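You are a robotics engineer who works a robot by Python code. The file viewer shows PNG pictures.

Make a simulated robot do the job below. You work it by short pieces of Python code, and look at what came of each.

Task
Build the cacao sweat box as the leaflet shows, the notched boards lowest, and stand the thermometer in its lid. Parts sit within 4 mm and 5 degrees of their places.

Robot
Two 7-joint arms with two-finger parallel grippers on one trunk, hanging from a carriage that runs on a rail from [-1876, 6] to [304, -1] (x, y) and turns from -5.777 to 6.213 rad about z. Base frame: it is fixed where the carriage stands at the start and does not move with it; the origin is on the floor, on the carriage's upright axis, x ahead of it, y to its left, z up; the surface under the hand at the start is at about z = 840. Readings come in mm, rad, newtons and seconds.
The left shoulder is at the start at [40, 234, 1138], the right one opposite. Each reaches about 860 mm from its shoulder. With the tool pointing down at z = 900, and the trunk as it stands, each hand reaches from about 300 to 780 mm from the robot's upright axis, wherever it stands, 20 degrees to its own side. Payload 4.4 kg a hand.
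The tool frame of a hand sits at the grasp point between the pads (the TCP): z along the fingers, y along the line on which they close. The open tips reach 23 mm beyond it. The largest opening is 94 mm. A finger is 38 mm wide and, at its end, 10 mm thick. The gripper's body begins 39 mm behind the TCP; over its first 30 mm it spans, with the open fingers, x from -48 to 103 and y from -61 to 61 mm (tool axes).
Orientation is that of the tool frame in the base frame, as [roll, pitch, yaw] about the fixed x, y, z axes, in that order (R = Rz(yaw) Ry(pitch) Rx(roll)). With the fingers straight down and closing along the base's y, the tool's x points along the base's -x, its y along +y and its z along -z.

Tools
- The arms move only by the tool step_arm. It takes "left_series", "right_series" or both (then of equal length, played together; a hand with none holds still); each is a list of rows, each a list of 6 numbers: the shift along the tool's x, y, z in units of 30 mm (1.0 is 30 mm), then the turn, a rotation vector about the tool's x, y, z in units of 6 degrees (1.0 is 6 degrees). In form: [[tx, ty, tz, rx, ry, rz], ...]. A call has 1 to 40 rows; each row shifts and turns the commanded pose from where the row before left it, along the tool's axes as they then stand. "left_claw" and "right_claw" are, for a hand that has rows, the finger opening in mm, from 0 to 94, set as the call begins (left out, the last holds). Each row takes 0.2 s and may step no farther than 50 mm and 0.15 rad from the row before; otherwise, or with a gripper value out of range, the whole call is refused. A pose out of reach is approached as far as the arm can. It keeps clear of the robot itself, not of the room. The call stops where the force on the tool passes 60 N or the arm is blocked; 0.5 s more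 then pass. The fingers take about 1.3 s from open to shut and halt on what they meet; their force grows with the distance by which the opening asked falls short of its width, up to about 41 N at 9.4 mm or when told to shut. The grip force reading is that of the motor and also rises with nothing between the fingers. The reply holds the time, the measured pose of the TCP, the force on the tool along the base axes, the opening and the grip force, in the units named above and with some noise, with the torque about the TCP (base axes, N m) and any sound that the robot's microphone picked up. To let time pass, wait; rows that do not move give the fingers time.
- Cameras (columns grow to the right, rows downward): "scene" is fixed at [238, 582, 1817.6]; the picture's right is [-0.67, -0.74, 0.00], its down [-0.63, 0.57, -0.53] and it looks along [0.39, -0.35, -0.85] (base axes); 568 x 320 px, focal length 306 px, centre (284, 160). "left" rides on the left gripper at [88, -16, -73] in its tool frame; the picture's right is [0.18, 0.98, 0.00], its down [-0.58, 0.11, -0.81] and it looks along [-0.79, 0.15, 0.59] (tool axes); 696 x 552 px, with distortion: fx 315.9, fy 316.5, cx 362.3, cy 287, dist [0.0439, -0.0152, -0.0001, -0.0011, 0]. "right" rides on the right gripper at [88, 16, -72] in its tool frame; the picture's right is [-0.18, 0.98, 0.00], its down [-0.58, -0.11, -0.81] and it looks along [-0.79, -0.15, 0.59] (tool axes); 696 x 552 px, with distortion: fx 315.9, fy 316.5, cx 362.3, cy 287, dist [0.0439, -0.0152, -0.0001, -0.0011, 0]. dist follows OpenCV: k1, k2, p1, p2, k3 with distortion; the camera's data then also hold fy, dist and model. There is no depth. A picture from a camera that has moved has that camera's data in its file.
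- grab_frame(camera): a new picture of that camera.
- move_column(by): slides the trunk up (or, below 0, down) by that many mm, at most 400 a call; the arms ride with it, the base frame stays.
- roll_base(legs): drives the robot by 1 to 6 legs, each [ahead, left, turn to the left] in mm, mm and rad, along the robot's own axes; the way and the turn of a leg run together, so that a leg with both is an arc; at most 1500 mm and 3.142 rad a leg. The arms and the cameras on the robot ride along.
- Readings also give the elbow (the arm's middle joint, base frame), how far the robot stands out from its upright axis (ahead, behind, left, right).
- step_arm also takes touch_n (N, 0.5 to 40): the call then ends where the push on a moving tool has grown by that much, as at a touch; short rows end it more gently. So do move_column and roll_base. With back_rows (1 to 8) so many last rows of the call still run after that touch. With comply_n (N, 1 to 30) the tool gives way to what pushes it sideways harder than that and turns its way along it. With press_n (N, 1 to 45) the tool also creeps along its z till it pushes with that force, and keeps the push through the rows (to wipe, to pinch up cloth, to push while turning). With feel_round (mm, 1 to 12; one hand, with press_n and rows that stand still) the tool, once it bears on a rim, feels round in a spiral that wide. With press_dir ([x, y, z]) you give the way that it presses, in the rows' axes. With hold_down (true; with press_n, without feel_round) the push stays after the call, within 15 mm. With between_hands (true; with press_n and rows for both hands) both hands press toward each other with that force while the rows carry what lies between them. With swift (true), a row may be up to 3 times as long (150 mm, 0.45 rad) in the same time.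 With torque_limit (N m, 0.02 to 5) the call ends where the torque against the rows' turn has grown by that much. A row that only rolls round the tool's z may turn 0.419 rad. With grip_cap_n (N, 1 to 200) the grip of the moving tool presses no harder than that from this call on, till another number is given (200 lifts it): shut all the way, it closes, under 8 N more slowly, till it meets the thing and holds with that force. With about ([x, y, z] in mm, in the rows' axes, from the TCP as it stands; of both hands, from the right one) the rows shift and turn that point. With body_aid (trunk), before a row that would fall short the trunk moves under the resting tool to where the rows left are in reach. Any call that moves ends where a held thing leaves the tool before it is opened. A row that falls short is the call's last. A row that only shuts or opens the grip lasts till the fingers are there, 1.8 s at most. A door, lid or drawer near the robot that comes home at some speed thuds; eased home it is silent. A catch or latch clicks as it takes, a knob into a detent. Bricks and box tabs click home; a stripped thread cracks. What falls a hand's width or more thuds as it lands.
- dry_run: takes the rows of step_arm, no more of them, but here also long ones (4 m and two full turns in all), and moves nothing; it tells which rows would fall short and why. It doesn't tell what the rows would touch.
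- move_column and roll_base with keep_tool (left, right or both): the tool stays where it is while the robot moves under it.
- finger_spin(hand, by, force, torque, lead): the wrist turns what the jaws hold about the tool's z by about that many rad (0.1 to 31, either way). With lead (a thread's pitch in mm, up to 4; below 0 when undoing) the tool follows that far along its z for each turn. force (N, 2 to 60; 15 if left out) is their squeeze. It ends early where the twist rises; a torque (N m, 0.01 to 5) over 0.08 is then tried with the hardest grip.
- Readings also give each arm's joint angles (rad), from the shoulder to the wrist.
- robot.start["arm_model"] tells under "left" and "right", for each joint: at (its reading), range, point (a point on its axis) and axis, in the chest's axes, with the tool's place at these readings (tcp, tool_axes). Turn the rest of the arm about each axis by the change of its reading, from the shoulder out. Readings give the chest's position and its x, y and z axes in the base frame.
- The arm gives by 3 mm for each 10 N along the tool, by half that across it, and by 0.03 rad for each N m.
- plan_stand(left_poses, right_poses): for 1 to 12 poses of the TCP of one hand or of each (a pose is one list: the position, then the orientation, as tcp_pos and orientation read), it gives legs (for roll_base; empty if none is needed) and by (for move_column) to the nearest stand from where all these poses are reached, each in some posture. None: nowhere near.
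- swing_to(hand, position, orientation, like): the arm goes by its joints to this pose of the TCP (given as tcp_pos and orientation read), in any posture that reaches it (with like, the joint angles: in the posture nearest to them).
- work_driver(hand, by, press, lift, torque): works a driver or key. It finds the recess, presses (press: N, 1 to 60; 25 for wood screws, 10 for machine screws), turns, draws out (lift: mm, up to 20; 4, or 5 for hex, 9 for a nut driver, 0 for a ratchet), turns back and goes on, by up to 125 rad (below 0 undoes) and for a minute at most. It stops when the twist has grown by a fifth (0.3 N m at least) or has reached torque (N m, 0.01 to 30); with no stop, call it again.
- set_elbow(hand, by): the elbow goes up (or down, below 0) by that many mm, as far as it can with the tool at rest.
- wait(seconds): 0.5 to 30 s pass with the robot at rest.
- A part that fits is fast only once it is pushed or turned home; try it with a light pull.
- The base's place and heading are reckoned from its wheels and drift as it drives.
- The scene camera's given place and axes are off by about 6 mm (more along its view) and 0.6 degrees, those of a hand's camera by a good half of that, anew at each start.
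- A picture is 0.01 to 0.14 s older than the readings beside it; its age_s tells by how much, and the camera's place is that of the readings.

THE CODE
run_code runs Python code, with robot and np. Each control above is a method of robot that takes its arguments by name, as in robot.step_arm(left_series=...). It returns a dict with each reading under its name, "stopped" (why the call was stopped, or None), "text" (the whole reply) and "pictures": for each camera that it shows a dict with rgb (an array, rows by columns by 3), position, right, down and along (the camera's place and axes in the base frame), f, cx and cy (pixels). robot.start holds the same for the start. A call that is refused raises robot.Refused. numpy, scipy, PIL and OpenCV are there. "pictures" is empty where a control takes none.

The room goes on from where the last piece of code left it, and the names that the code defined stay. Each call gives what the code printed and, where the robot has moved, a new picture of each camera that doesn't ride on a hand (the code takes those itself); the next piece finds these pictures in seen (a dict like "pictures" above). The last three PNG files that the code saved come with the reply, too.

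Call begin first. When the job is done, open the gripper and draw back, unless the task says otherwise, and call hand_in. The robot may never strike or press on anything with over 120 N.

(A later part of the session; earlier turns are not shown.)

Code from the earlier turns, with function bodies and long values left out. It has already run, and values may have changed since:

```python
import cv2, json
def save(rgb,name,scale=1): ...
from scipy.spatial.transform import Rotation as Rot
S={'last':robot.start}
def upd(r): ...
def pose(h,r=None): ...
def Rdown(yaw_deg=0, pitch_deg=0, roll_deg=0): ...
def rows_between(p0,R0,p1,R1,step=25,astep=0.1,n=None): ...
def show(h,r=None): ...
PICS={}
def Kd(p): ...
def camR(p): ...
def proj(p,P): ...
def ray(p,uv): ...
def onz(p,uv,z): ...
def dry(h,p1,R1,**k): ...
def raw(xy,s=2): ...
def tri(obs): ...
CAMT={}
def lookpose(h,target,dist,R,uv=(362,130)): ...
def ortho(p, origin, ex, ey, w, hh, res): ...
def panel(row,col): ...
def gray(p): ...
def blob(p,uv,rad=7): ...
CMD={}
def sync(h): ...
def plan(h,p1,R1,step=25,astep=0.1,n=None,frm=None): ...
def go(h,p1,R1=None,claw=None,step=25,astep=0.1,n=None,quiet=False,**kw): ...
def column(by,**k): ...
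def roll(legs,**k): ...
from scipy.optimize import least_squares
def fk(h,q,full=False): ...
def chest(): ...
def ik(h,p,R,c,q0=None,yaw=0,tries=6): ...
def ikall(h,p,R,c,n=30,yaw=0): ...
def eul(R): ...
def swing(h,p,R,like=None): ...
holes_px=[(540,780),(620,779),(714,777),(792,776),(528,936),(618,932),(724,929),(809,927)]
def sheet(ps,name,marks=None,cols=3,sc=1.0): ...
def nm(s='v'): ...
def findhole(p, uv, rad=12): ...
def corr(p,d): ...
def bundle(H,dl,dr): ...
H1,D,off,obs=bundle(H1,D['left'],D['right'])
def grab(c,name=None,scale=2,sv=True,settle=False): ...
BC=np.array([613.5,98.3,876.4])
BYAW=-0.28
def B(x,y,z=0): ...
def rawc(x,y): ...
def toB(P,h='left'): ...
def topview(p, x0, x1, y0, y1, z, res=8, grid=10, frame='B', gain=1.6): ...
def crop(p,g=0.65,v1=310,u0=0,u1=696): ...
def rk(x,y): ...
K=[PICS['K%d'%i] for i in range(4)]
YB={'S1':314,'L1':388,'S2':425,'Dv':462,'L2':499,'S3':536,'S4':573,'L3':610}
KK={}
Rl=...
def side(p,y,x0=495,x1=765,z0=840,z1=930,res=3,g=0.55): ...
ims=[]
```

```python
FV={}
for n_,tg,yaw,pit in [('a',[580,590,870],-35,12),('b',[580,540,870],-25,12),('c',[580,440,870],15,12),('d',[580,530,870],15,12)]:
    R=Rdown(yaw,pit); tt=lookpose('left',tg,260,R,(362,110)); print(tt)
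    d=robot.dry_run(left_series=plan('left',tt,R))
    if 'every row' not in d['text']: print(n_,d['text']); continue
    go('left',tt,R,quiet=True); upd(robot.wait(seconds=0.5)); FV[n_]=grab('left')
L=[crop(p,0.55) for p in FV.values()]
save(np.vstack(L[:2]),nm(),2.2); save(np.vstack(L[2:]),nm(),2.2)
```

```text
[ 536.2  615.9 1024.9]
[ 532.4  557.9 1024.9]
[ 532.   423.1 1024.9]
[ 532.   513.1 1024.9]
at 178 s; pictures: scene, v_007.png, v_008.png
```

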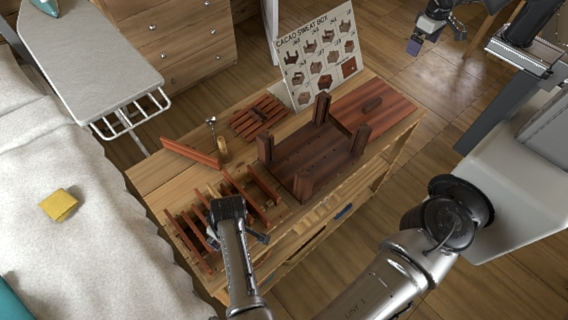

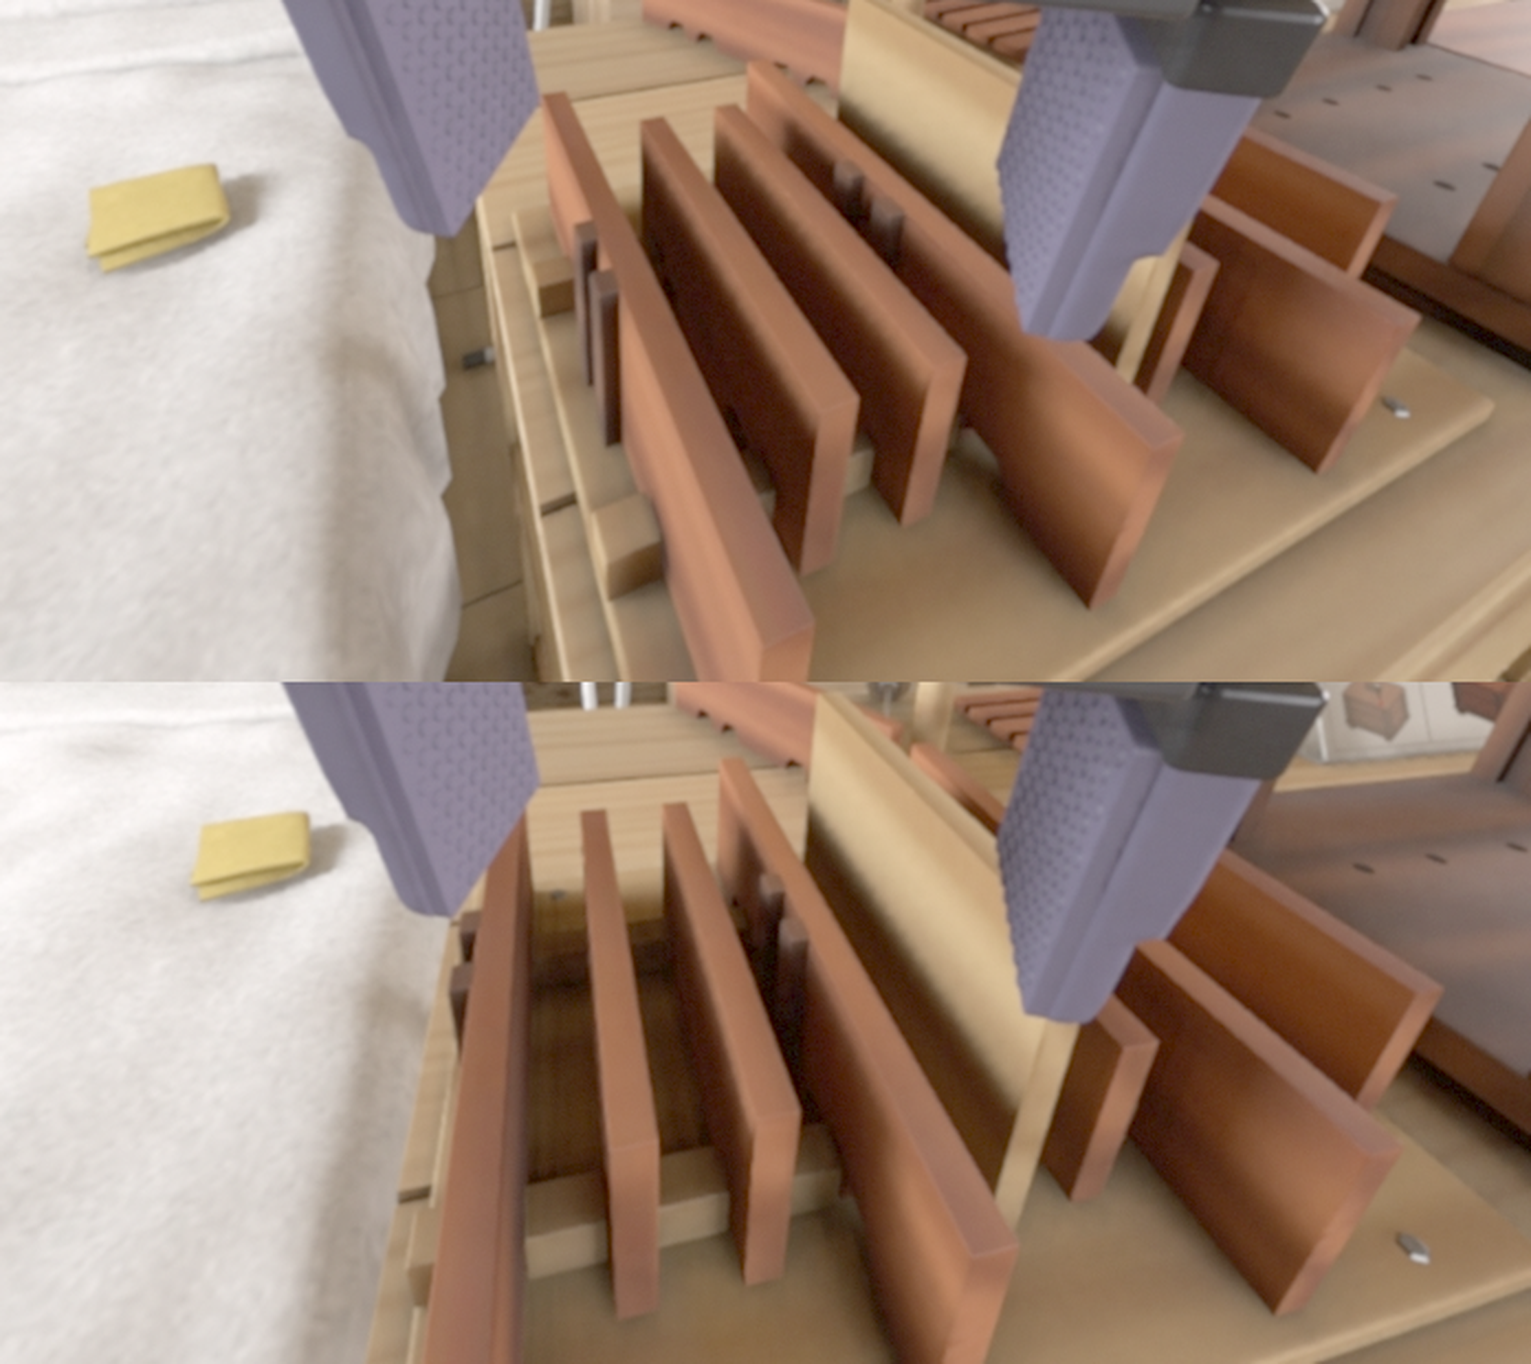

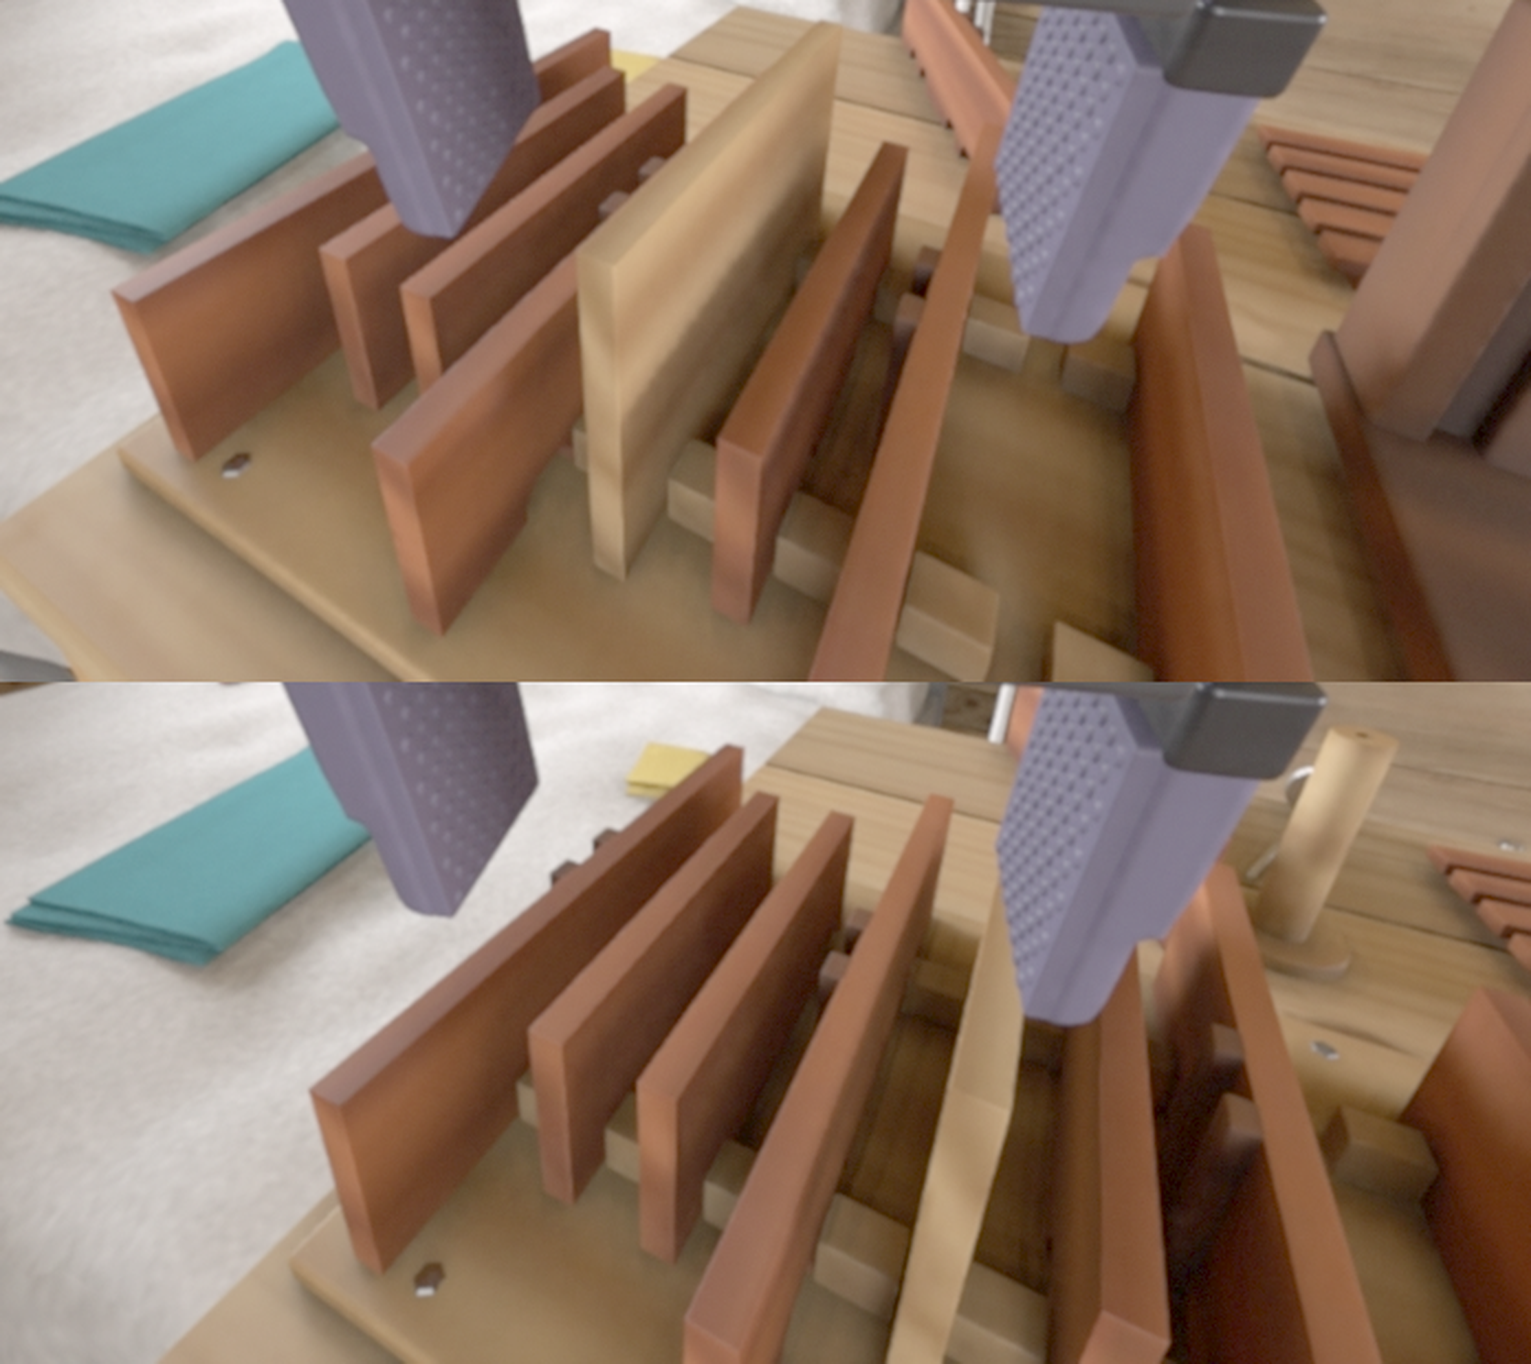

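```python
p=corr(PICS['R1'],D['right']); print('drift check',(onz(p,[blob(p,raw(x)[0],6) for x in holes_px],876.4+off[2])-H1-off).mean(0))
go('left',[540,500,1130],Rdown(0,0),quiet=True)
go('left',[640,300,1130],Rdown(0,0),claw=20)
for yaw,pit in [(85,52),(70,50)]:
    R=Rdown(yaw,pit); tt=lookpose('right',[610,300,1160],260,R,(362,110)); print(tt)
    dry('right',tt,R)
    e,q=ik('right',tt,R,chest()[0]); print(e,np.round(q,2).tolist())
```

```text
drift check [-1.2 -0.2  0. ]
left p [ 638.7  297.8 1131.4] rpy [0.21, 0.23, -0.21] F [0.2, -0.2, 0.0] T [0.04, -0.05, 0.02] gap 20.2 gf 0.0 stop None
[ 594.   158.8 1245.3]
every row is in reach
5.6179952360548135 [1.7, 0.23, -1.49, 1.81, -1.57, 0.75, -2.95]
[ 559.   170.7 1250.2]
every row is in reach
0.008384643053119924 [1.95, 0.17, -1.68, 1.93, -1.83, 0.68, -2.32]
at 182 s; pictures: scene
```

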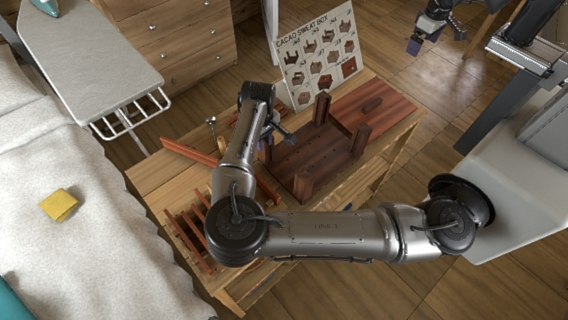

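```python
R=Rdown(80,54); tt=lookpose('right',[610,300,1165],290,R,(362,115)); print(tt)
go('right',tt,R); upd(robot.wait(seconds=0.5)); p=grab('right','G1',sv=False); G1=pose('left')
def toolview(p,T,plane,val,a0,a1,z0,z1,res=5):
    t,R=T; t=t+off
    if plane=='xz': o=t+R@[a1,val,z0]; ex=-R[:,0]
    else: o=t+R@[val,a1,z0]; ex=-R[:,1]
    im=ortho(p,o,ex,R[:,2],a1-a0,z1-z0,res); im=((im/255.)**0.7*255).astype(np.uint8)
    for z in np.arange(np.ceil(z0/10)*10,z1+.01,10):
        v=int(round((z-z0)*res)); cv2.putText(im,'%d'%z,(0,v+4),0,0.4,(0,255,255),1)
        for a in np.arange(np.ceil(a0/10)*10,a1+.01,10): cv2.drawMarker(im,(int(round((a1-a)*res)),v),(0,255,0),cv2.MARKER_CROSS,5,1)
    for a in np.arange(np.ceil(a0/10)*10,a1+.01,10): cv2.putText(im,'%d'%a,(int(round((a1-a)*res))-10,10),0,0.4,(0,255,255),1)
    return im
save(toolview(p,G1,'xz',-16,-70,130,-130,40,6),nm())
go('left',[610,330,1140],Rdown(90,0)); upd(robot.wait(seconds=0.5)); p=grab('right','G2',sv=False); G2=pose('left')
save(toolview(p,G2,'yz',15,-80,80,-100,40,7),nm())
```

```text
[ 573.2  129.  1248. ]
right p [ 571.8  124.7 1249.8] rpy [-0.26, -53.8, 80.02] F [-0.4, 0.0, -0.1] T [0.02, 0.01, -0.03] gap 94.3 gf 0.0 stop None
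left p [ 609.1  330.  1140. ] rpy [0.03, 0.06, 89.93] F [0.1, 0.6, 0.6] T [0.0, -0.06, 0.02] gap 20.2 gf 0.1 stop None
at 190 s; pictures: scene, v_009.png, v_010.png
```

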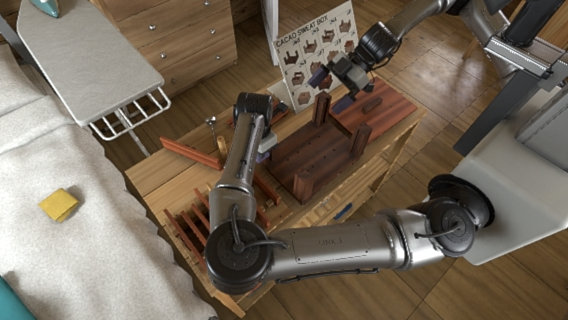

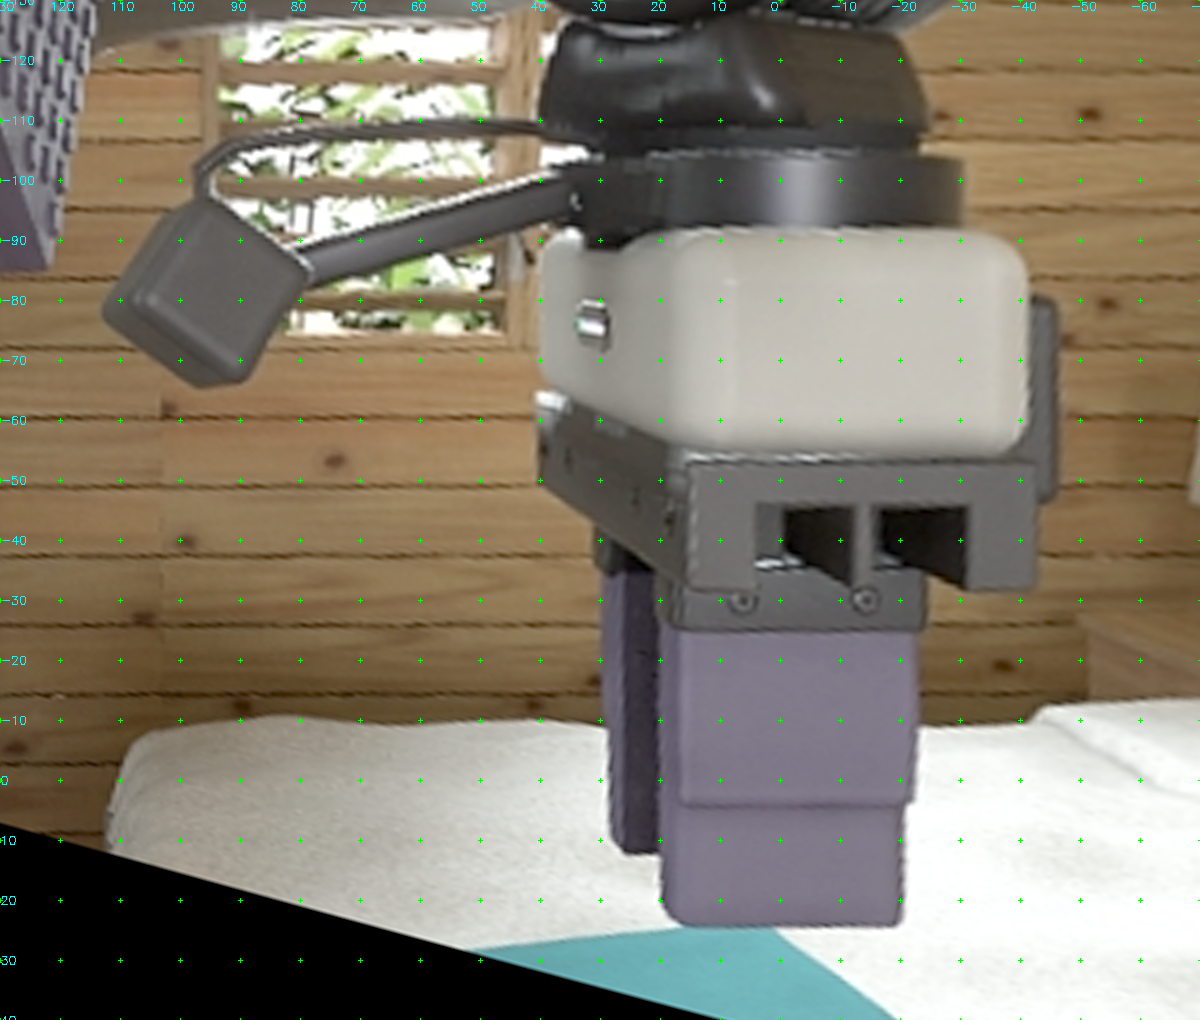

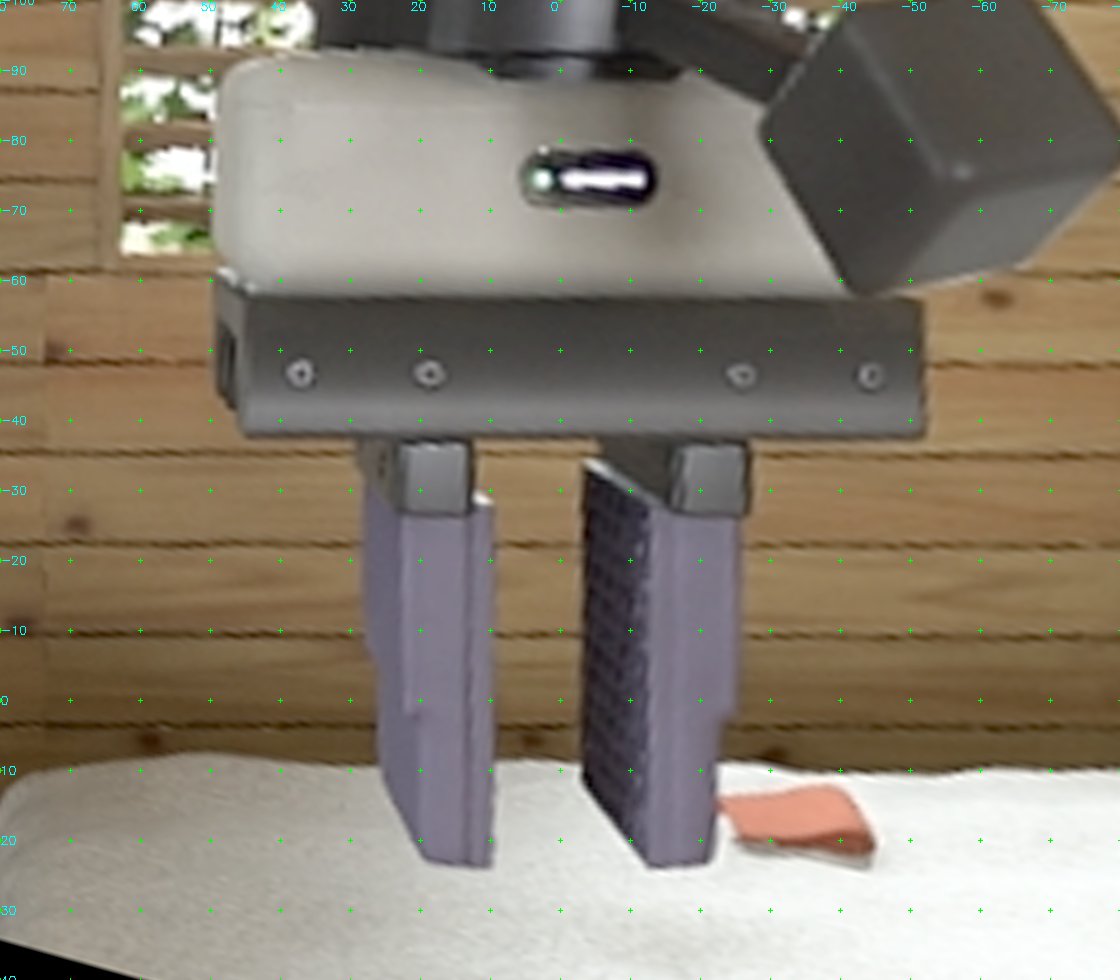

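```python
go('right',[560,-100,1230],Rdown(30,20),quiet=True); go('right',[540,-250,1200],Rdown(0,0))
go('left',[620,330,1150],Rdown(0,0),claw=94)
roll([[140,0,0]])
column(-60,keep_tool='both')
FG=[]
for tg,R,dist in [([915,115,870],Rdown(-8,-15),300),([915,115,870],Rdown(-8,10),300),([915,115,870],Rdown(-50,-5),300)]:
    tt=lookpose('left',tg,dist,R,(362,125)); print(tt)
    d=robot.dry_run(left_series=plan('left',tt,R))
    if 'every row' not in d['text']: print(d['text']); continue
    go('left',tt,R,quiet=True); upd(robot.wait(seconds=0.5)); FG.append(grab('left'))
save(np.vstack([crop(p,0.7) for p in FG]),nm(),1.6)
```

```text
right p [ 538.7 -251.4 1202.2] rpy [0.15, -0.17, 0.03] F [-0.5, -0.4, -0.2] T [-0.02, 0.05, -0.01] gap 94.3 gf 0.1 stop None
left p [ 620.6  329.4 1149.4] rpy [-0.26, 0.11, -0.03] F [0.0, -0.8, -0.3] T [-0.01, 0.02, 0.03] gap 94.1 gf 0.0 stop None
None [290.6, -2.0, 1259.6] [291.9, 0.5, 0.001]
None [290.5, -0.1, 1199.9] [292.1, 0.5, 0.001]
[ 921.8  105.2 1068.4]
[ 838.   117.  1053.2]
[ 891.3  129.7 1066.8]
at 210 s; pictures: scene, v_011.png
```

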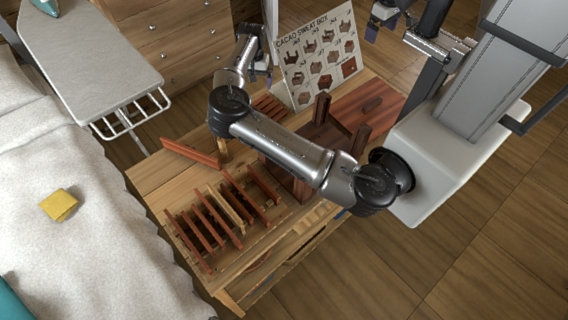

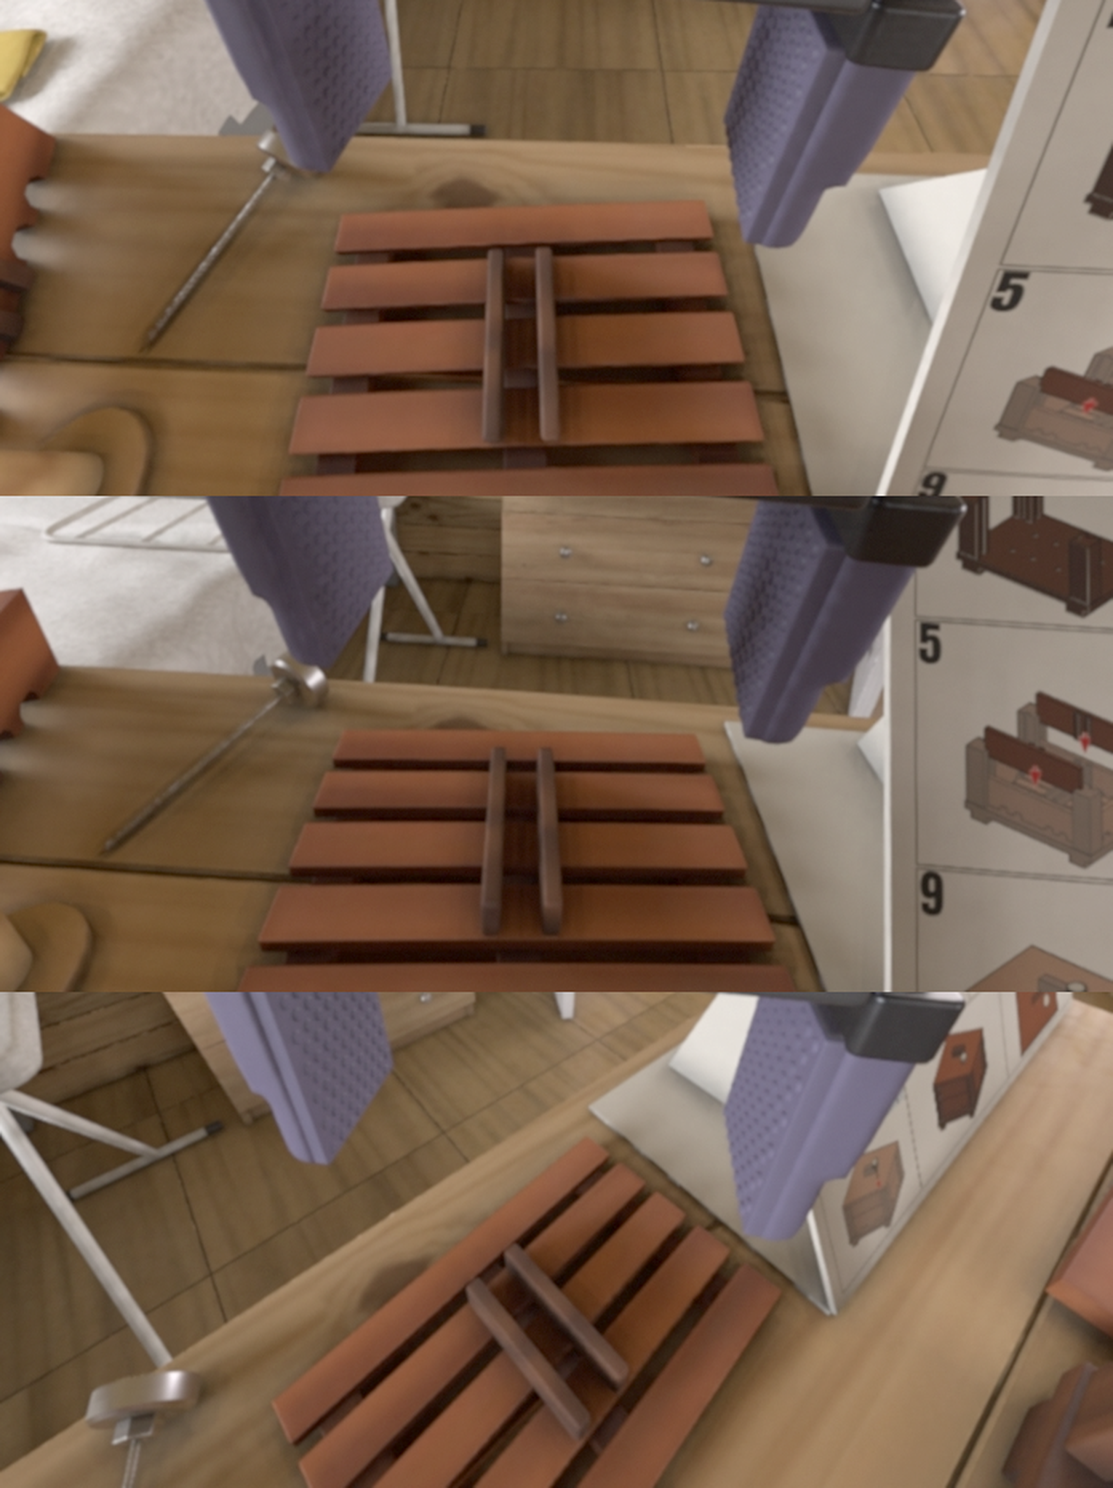

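```python
def rs(x,y,s,th=None):
    th=th or int(310*s)
    return np.array([695-((x+0.5)/s-0.5),309-((y%th+0.5)/s-0.5)])
for n_,o in {'FR':[(706,201),(697,735),(590,1138)],'FL':[(340,215),(340,731),(274,1404)],'ribLf':[(496,250),(498,748),(474,1282)],'ribRf':[(543,248),(546,748),(511,1247)],'ribLn':[(490,440),(490,907),(580,1426)],'ribRn':[(549,439),(552,907),(623,1370)]}.items():
    print(n_,tri([(FG[i],rs(x,y,1.6)) for i,(x,y) in enumerate(o)]))
```

```text
FR (array([973.8,  15.2, 858.4]), [1.4, 1.1, 2.1])
FL (array([959.3, 237.3, 858.7]), [1.4, 0.5, 1.4])
ribLf (array([935.6, 136.8, 879.7]), [1.1, 0.1, 1.1])
ribRf (array([937.5, 111. , 879.9]), [1.2, 0.9, 0.9])
ribLn (array([858.6, 132.8, 875.8]), [0.3, 1.4, 1.1])
ribRn (array([859.7, 106. , 879.1]), [0.9, 0.6, 0.5])
at 210 s; pictures: none, as the robot has not moved
```

```python
a=topview(FG[0],810,990,-10,260,858.4,3,frame='W',grid=20); b=topview(FG[2],810,990,-10,260,858.4,3,frame='W',grid=20)
c1=topview(FG[0],850,950,80,170,880,5.4,frame='W'); c2=topview(FG[2],850,950,80,170,880,5.4,frame='W'); c3=topview(FG[1],850,950,80,170,880,5.4,frame='W')
def hs(L):
    H=max(i.shape[0] for i in L); return np.hstack([np.pad(i,((0,H-i.shape[0]),(0,0),(0,0))) for i in L])
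def vs(L):
    W=max(i.shape[1] for i in L); return np.vstack([np.pad(i,((0,0),(0,W-i.shape[1]),(0,0))) for i in L])
save(vs([hs([a,b]),hs([c1,c2,c3])]),nm())
```

```text
at 210 s; pictures: v_012.png
```

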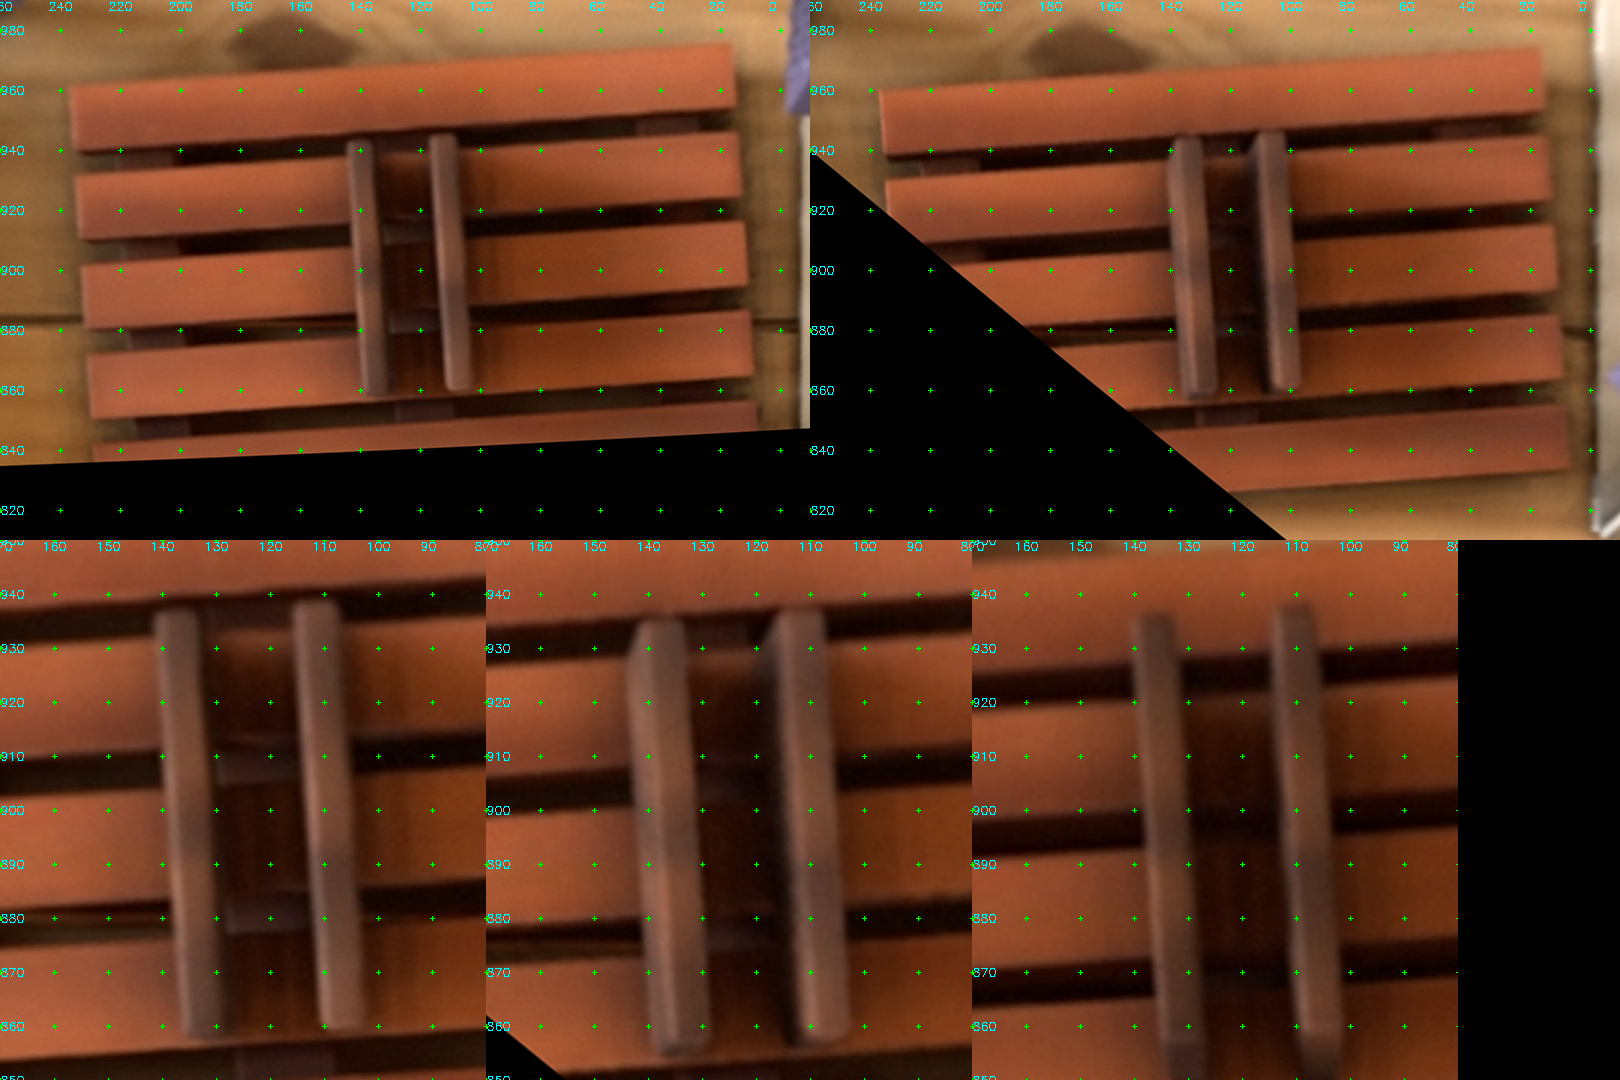

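```python
HB=np.array([[x,y,0] for x in (40,-40) for y in (80,30,-30,-80)],float)
def locate(ps):
    global BC,BYAW
    res=[]
    for p in ps:
        o_=off if p['hand']=='right' else 0
        uv=np.array([findhole(p,x,10) for x in proj(p,np.array([B(*h) for h in HB])+o_)])
        ok=np.isfinite(uv[:,0]); P=onz(p,uv[ok],BC[2]+(off[2] if p['hand']=='right' else 0))-o_
        def f(x): return (Rot.from_euler('z',x[2],degrees=True).apply(HB[ok])[:,:2]*x[3]+x[:2]-P[:,:2]).ravel()
        s=least_squares(f,[BC[0],BC[1],BYAW,1],loss='soft_l1'); print(ok.sum(),np.round(s.x,3).tolist(),np.round(abs(s.fun).max(),1)); res.append(s.x)
    return np.mean(res,0)
go('left',[800,150,1130],Rdown(0,0),quiet=True)
ps=[]
for yaw,pit in [(0,-20),(-40,-15),(-80,-15),(0,-5)]:
    R=Rdown(yaw,pit); tt=lookpose('left',BC,350,R,(362,105))
    d=robot.dry_run(left_series=plan('left',tt,R))
    if 'every row' not in d['text']: print(d['text']); continue
    go('left',tt,R,quiet=True); upd(robot.wait(seconds=0.5)); ps.append(grab('left'))
m=locate(ps); print(m)
```

```text
8 [612.655, 97.379, -0.326, 0.996] 0.1
7 [612.21, 98.792, -0.205, 0.998] 0.1
7 [613.523, 98.288, -0.364, 0.996] 0.1
8 [615.25, 98.871, -0.31, 1.002] 0.2
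[613.4  98.3  -0.3   1. ]
at 224 s; pictures: scene
```

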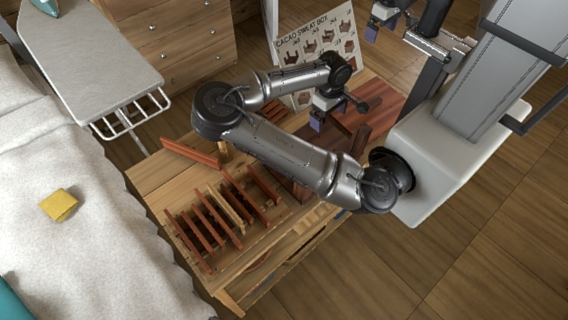

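```python
go('left',[800,130,1100],Rdown(3.7,0),quiet=True)
go('left',[897.7,121.5,1000],Rdown(3.7,0),claw=56,quiet=True)
go('left',[897.7,121.5,925],Rdown(3.7,0)); upd(robot.wait(seconds=0.5))
p=grab('left','g',1.5)
save(topview(p,850,950,80,170,880,7,frame='W'),nm())
```

```text
left p [899.7 119.9 925.2] rpy [0.09, 0.06, 3.76] F [0.0, 0.2, 0.0] T [0.05, 0.0, 0.0] gap 56.0 gf 0.0 stop None
at 229 s; pictures: scene, g_013.png, v_014.png
```

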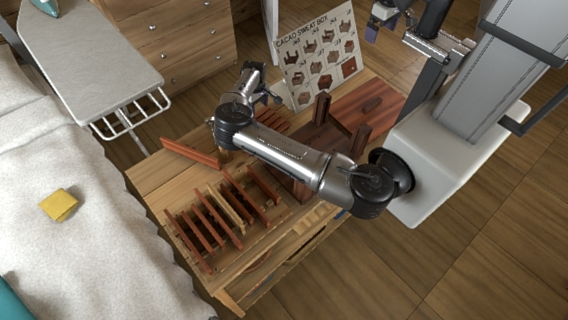

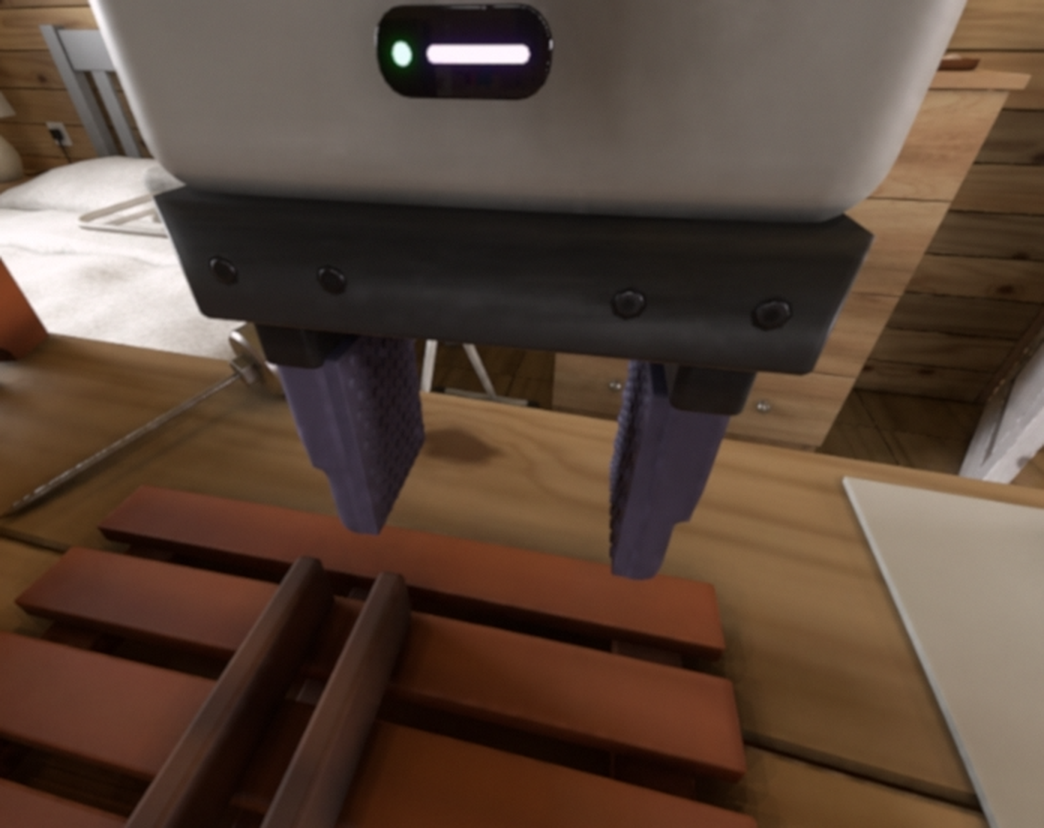

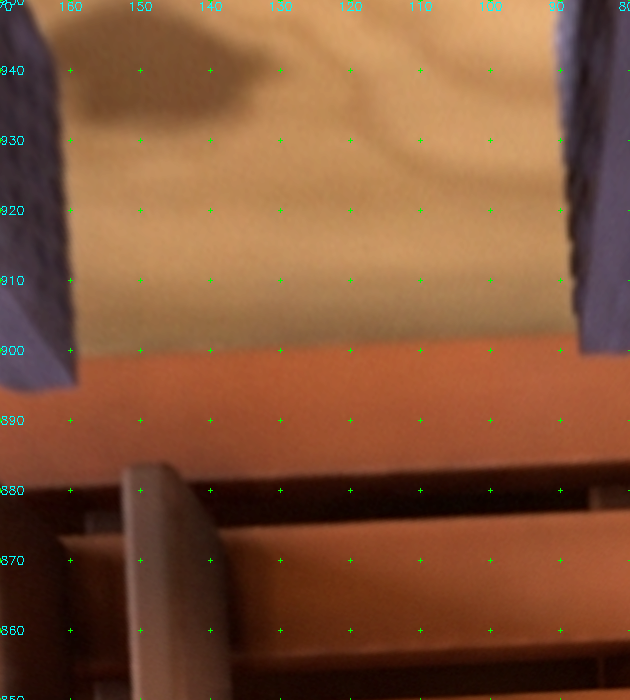

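```python
print(S['last']['text'])
sc_now=grab('scene')
go('left',[870,130,1060],Rdown(0,0),claw=94,quiet=True)
FG2=[]
for tg,R,dist in [([860,150,870],Rdown(-8,-15),320),([860,150,870],Rdown(-50,-5),320)]:
    tt=lookpose('left',tg,dist,R,(362,125)); print(tt)
    go('left',tt,R,quiet=True); upd(robot.wait(seconds=0.5)); FG2.append(grab('left'))
save(np.vstack([crop(p,0.7) for p in FG2]),nm(),2)
a=topview(FG2[0],750,990,-10,310,858.4,2.5,frame='W',grid=20); b=topview(FG2[1],750,990,-10,310,858.4,2.5,frame='W',grid=20)
save(hs([a,b]),nm())
```

```text
time_s: 229.3
left_tcp_pos: [899.6, 120.1, 925.3]
left_orientation: [3.14, -0.001, -3.076]
left_wrist_force: [0.4, 0.2, 0.4]
left_mean force: [-0.26, 0.54, 0.22]
left_torque: [0.03, 0.03, 0.03]
left_finger_gap: 56.0
left_grip_force: 0.1
left_joint angles: [1.574, 0.389, -1.89, 1.33, 1.651, -1.265, 0.991]
left_elbow: [686.4, 347.0, 1182.0]
right_tcp_pos: [684.9, -248.8, 1200.1]
right_orientation: [3.141, 0.004, -3.139]
right_wrist_force: [-0.6, 1.0, -0.1]
right_mean force: [-0.14, 0.23, -0.09]
right_torque: [-0.05, -0.01, 0.0]
right_finger_gap: 94.3
right_grip_force: 0.0
right_joint angles: [2.335, 0.965, -1.957, 2.138, -1.084, 1.573, -2.053]
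right_elbow: [510.3, -527.6, 1349.4]
trunk travel left (down, up): [-332.0, 438.0]
robot x, y, heading: [292.1, 0.5, 0.001]
stands out: [663.0, 94.0, 430.0, 601.0]
chest position: [290.1, -0.5, 1192.1]
chest axes: [[1.0, 0.0022, 0.0], [-0.0022, 1.0, 0.0], [0.0, 0.0, 1.0]]
[ 862.7  139.2 1087.9]
[ 830.4  169.2 1085.3]
at 235 s; pictures: scene, v_015.png, v_016.png
```

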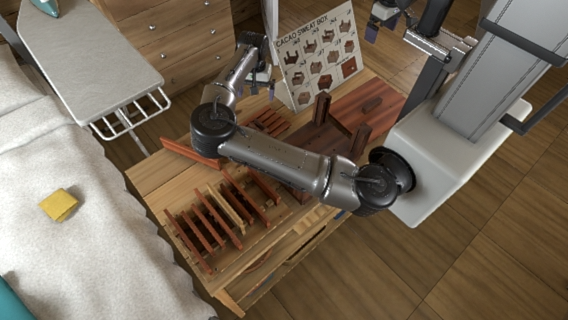

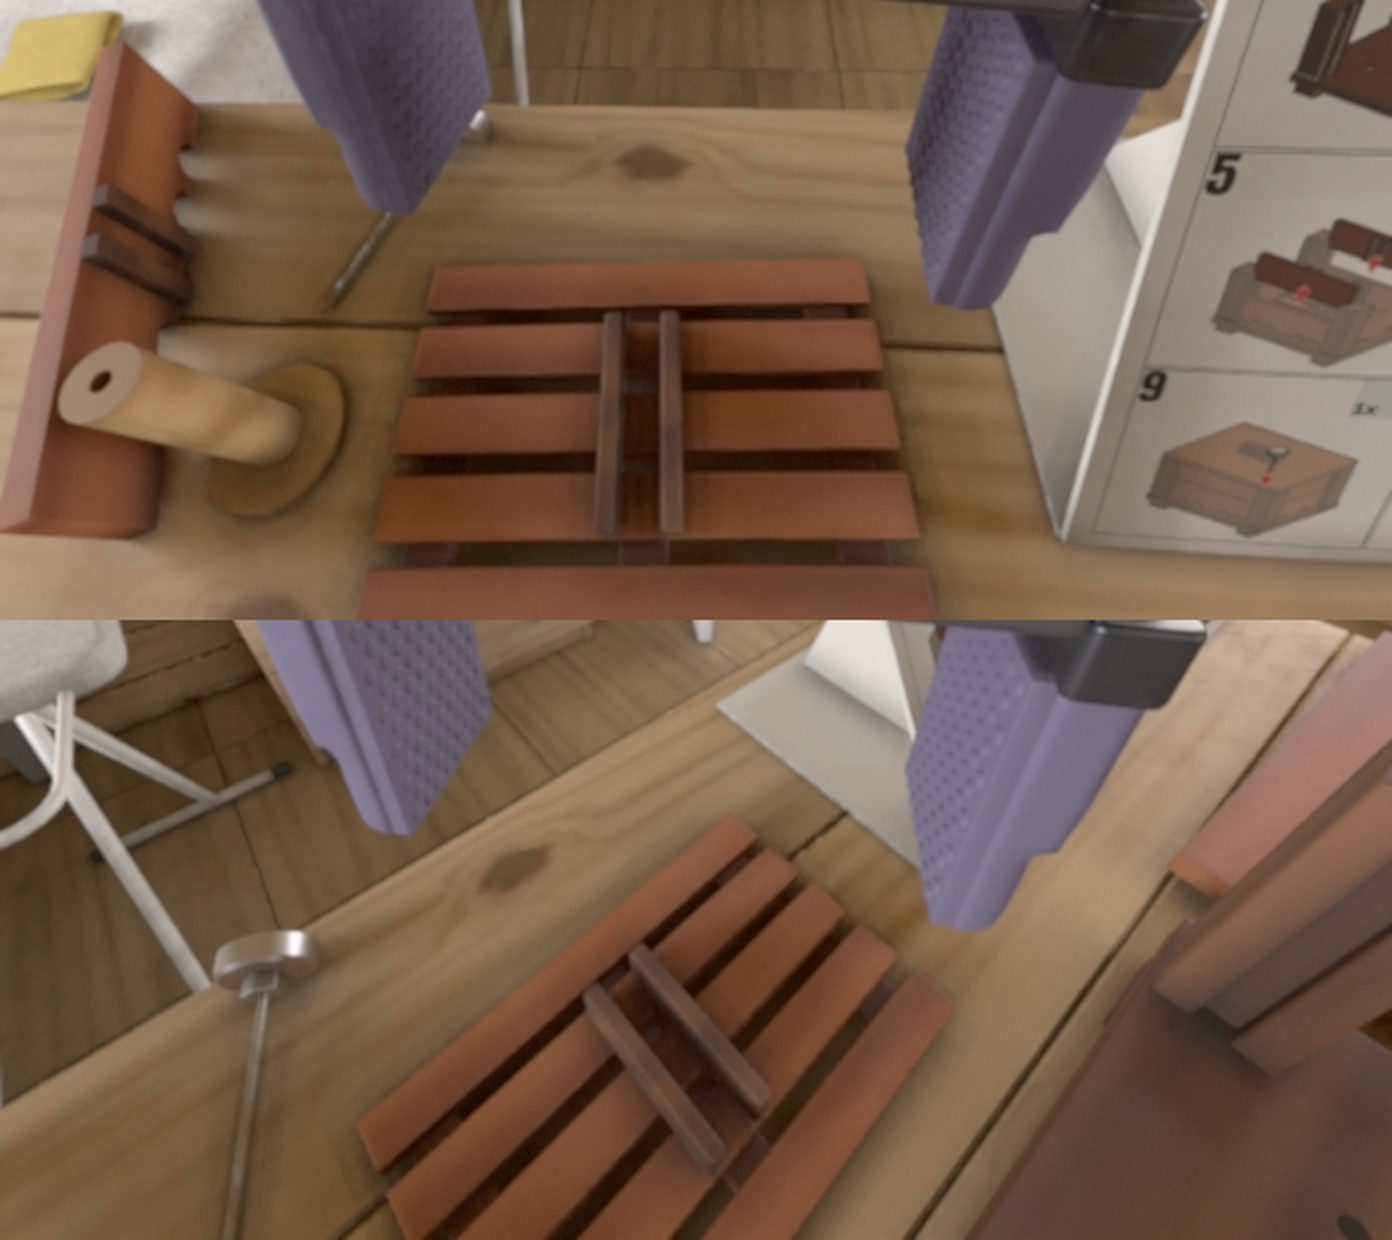

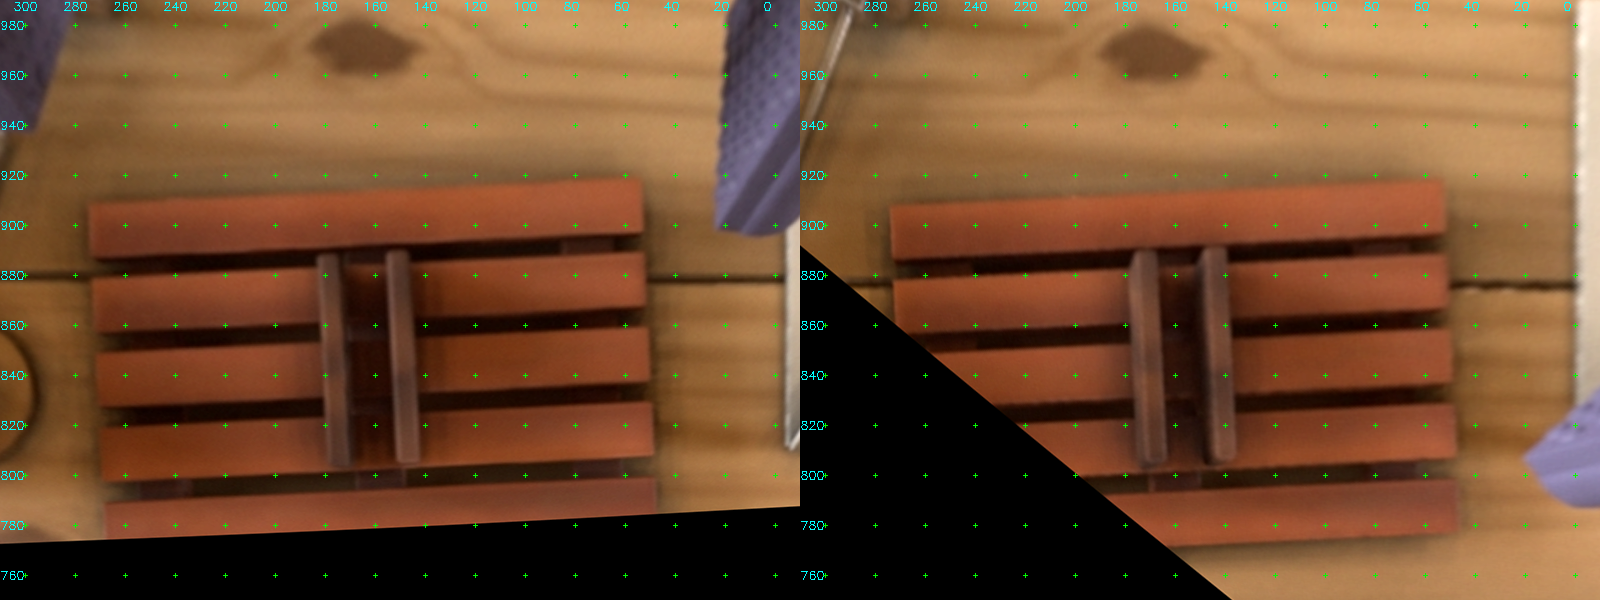

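```python
def settle(h,tol=0.7,it=3,axes=(1,1,1)):
    # nudge the command until the measured TCP meets the goal
    goal,R=CMD[h]; cmd=goal.copy()
    for i in range(it):
        upd(robot.wait(seconds=0.5)); p,_=pose(h); e=(goal-p)*np.array(axes)
        if np.abs(e).max()<tol: break
        cmd=cmd+0.7*e
        upd(robot.step_arm(**{h+'_series':rows_between(CMD[h][0],R,cmd,R)})); CMD[h]=(cmd.copy(),R)
    return cmd-goal
go('left',[843.5,160.6,1060],Rdown(2.8,0),claw=56,quiet=True)
go('left',[843.5,160.6,925],Rdown(2.8,0)); upd(robot.wait(seconds=0.5))
p=grab('left','g',1.2)
save(topview(p,800,900,115,205,880,7,frame='W'),nm())
```

```text
left p [841.3 160.8 926. ] rpy [-0.09, 0.17, 2.78] F [0.5, 0.0, -0.6] T [0.01, -0.02, -0.03] gap 56.0 gf 0.1 stop None
at 240 s; pictures: scene, g_017.png, v_018.png
```

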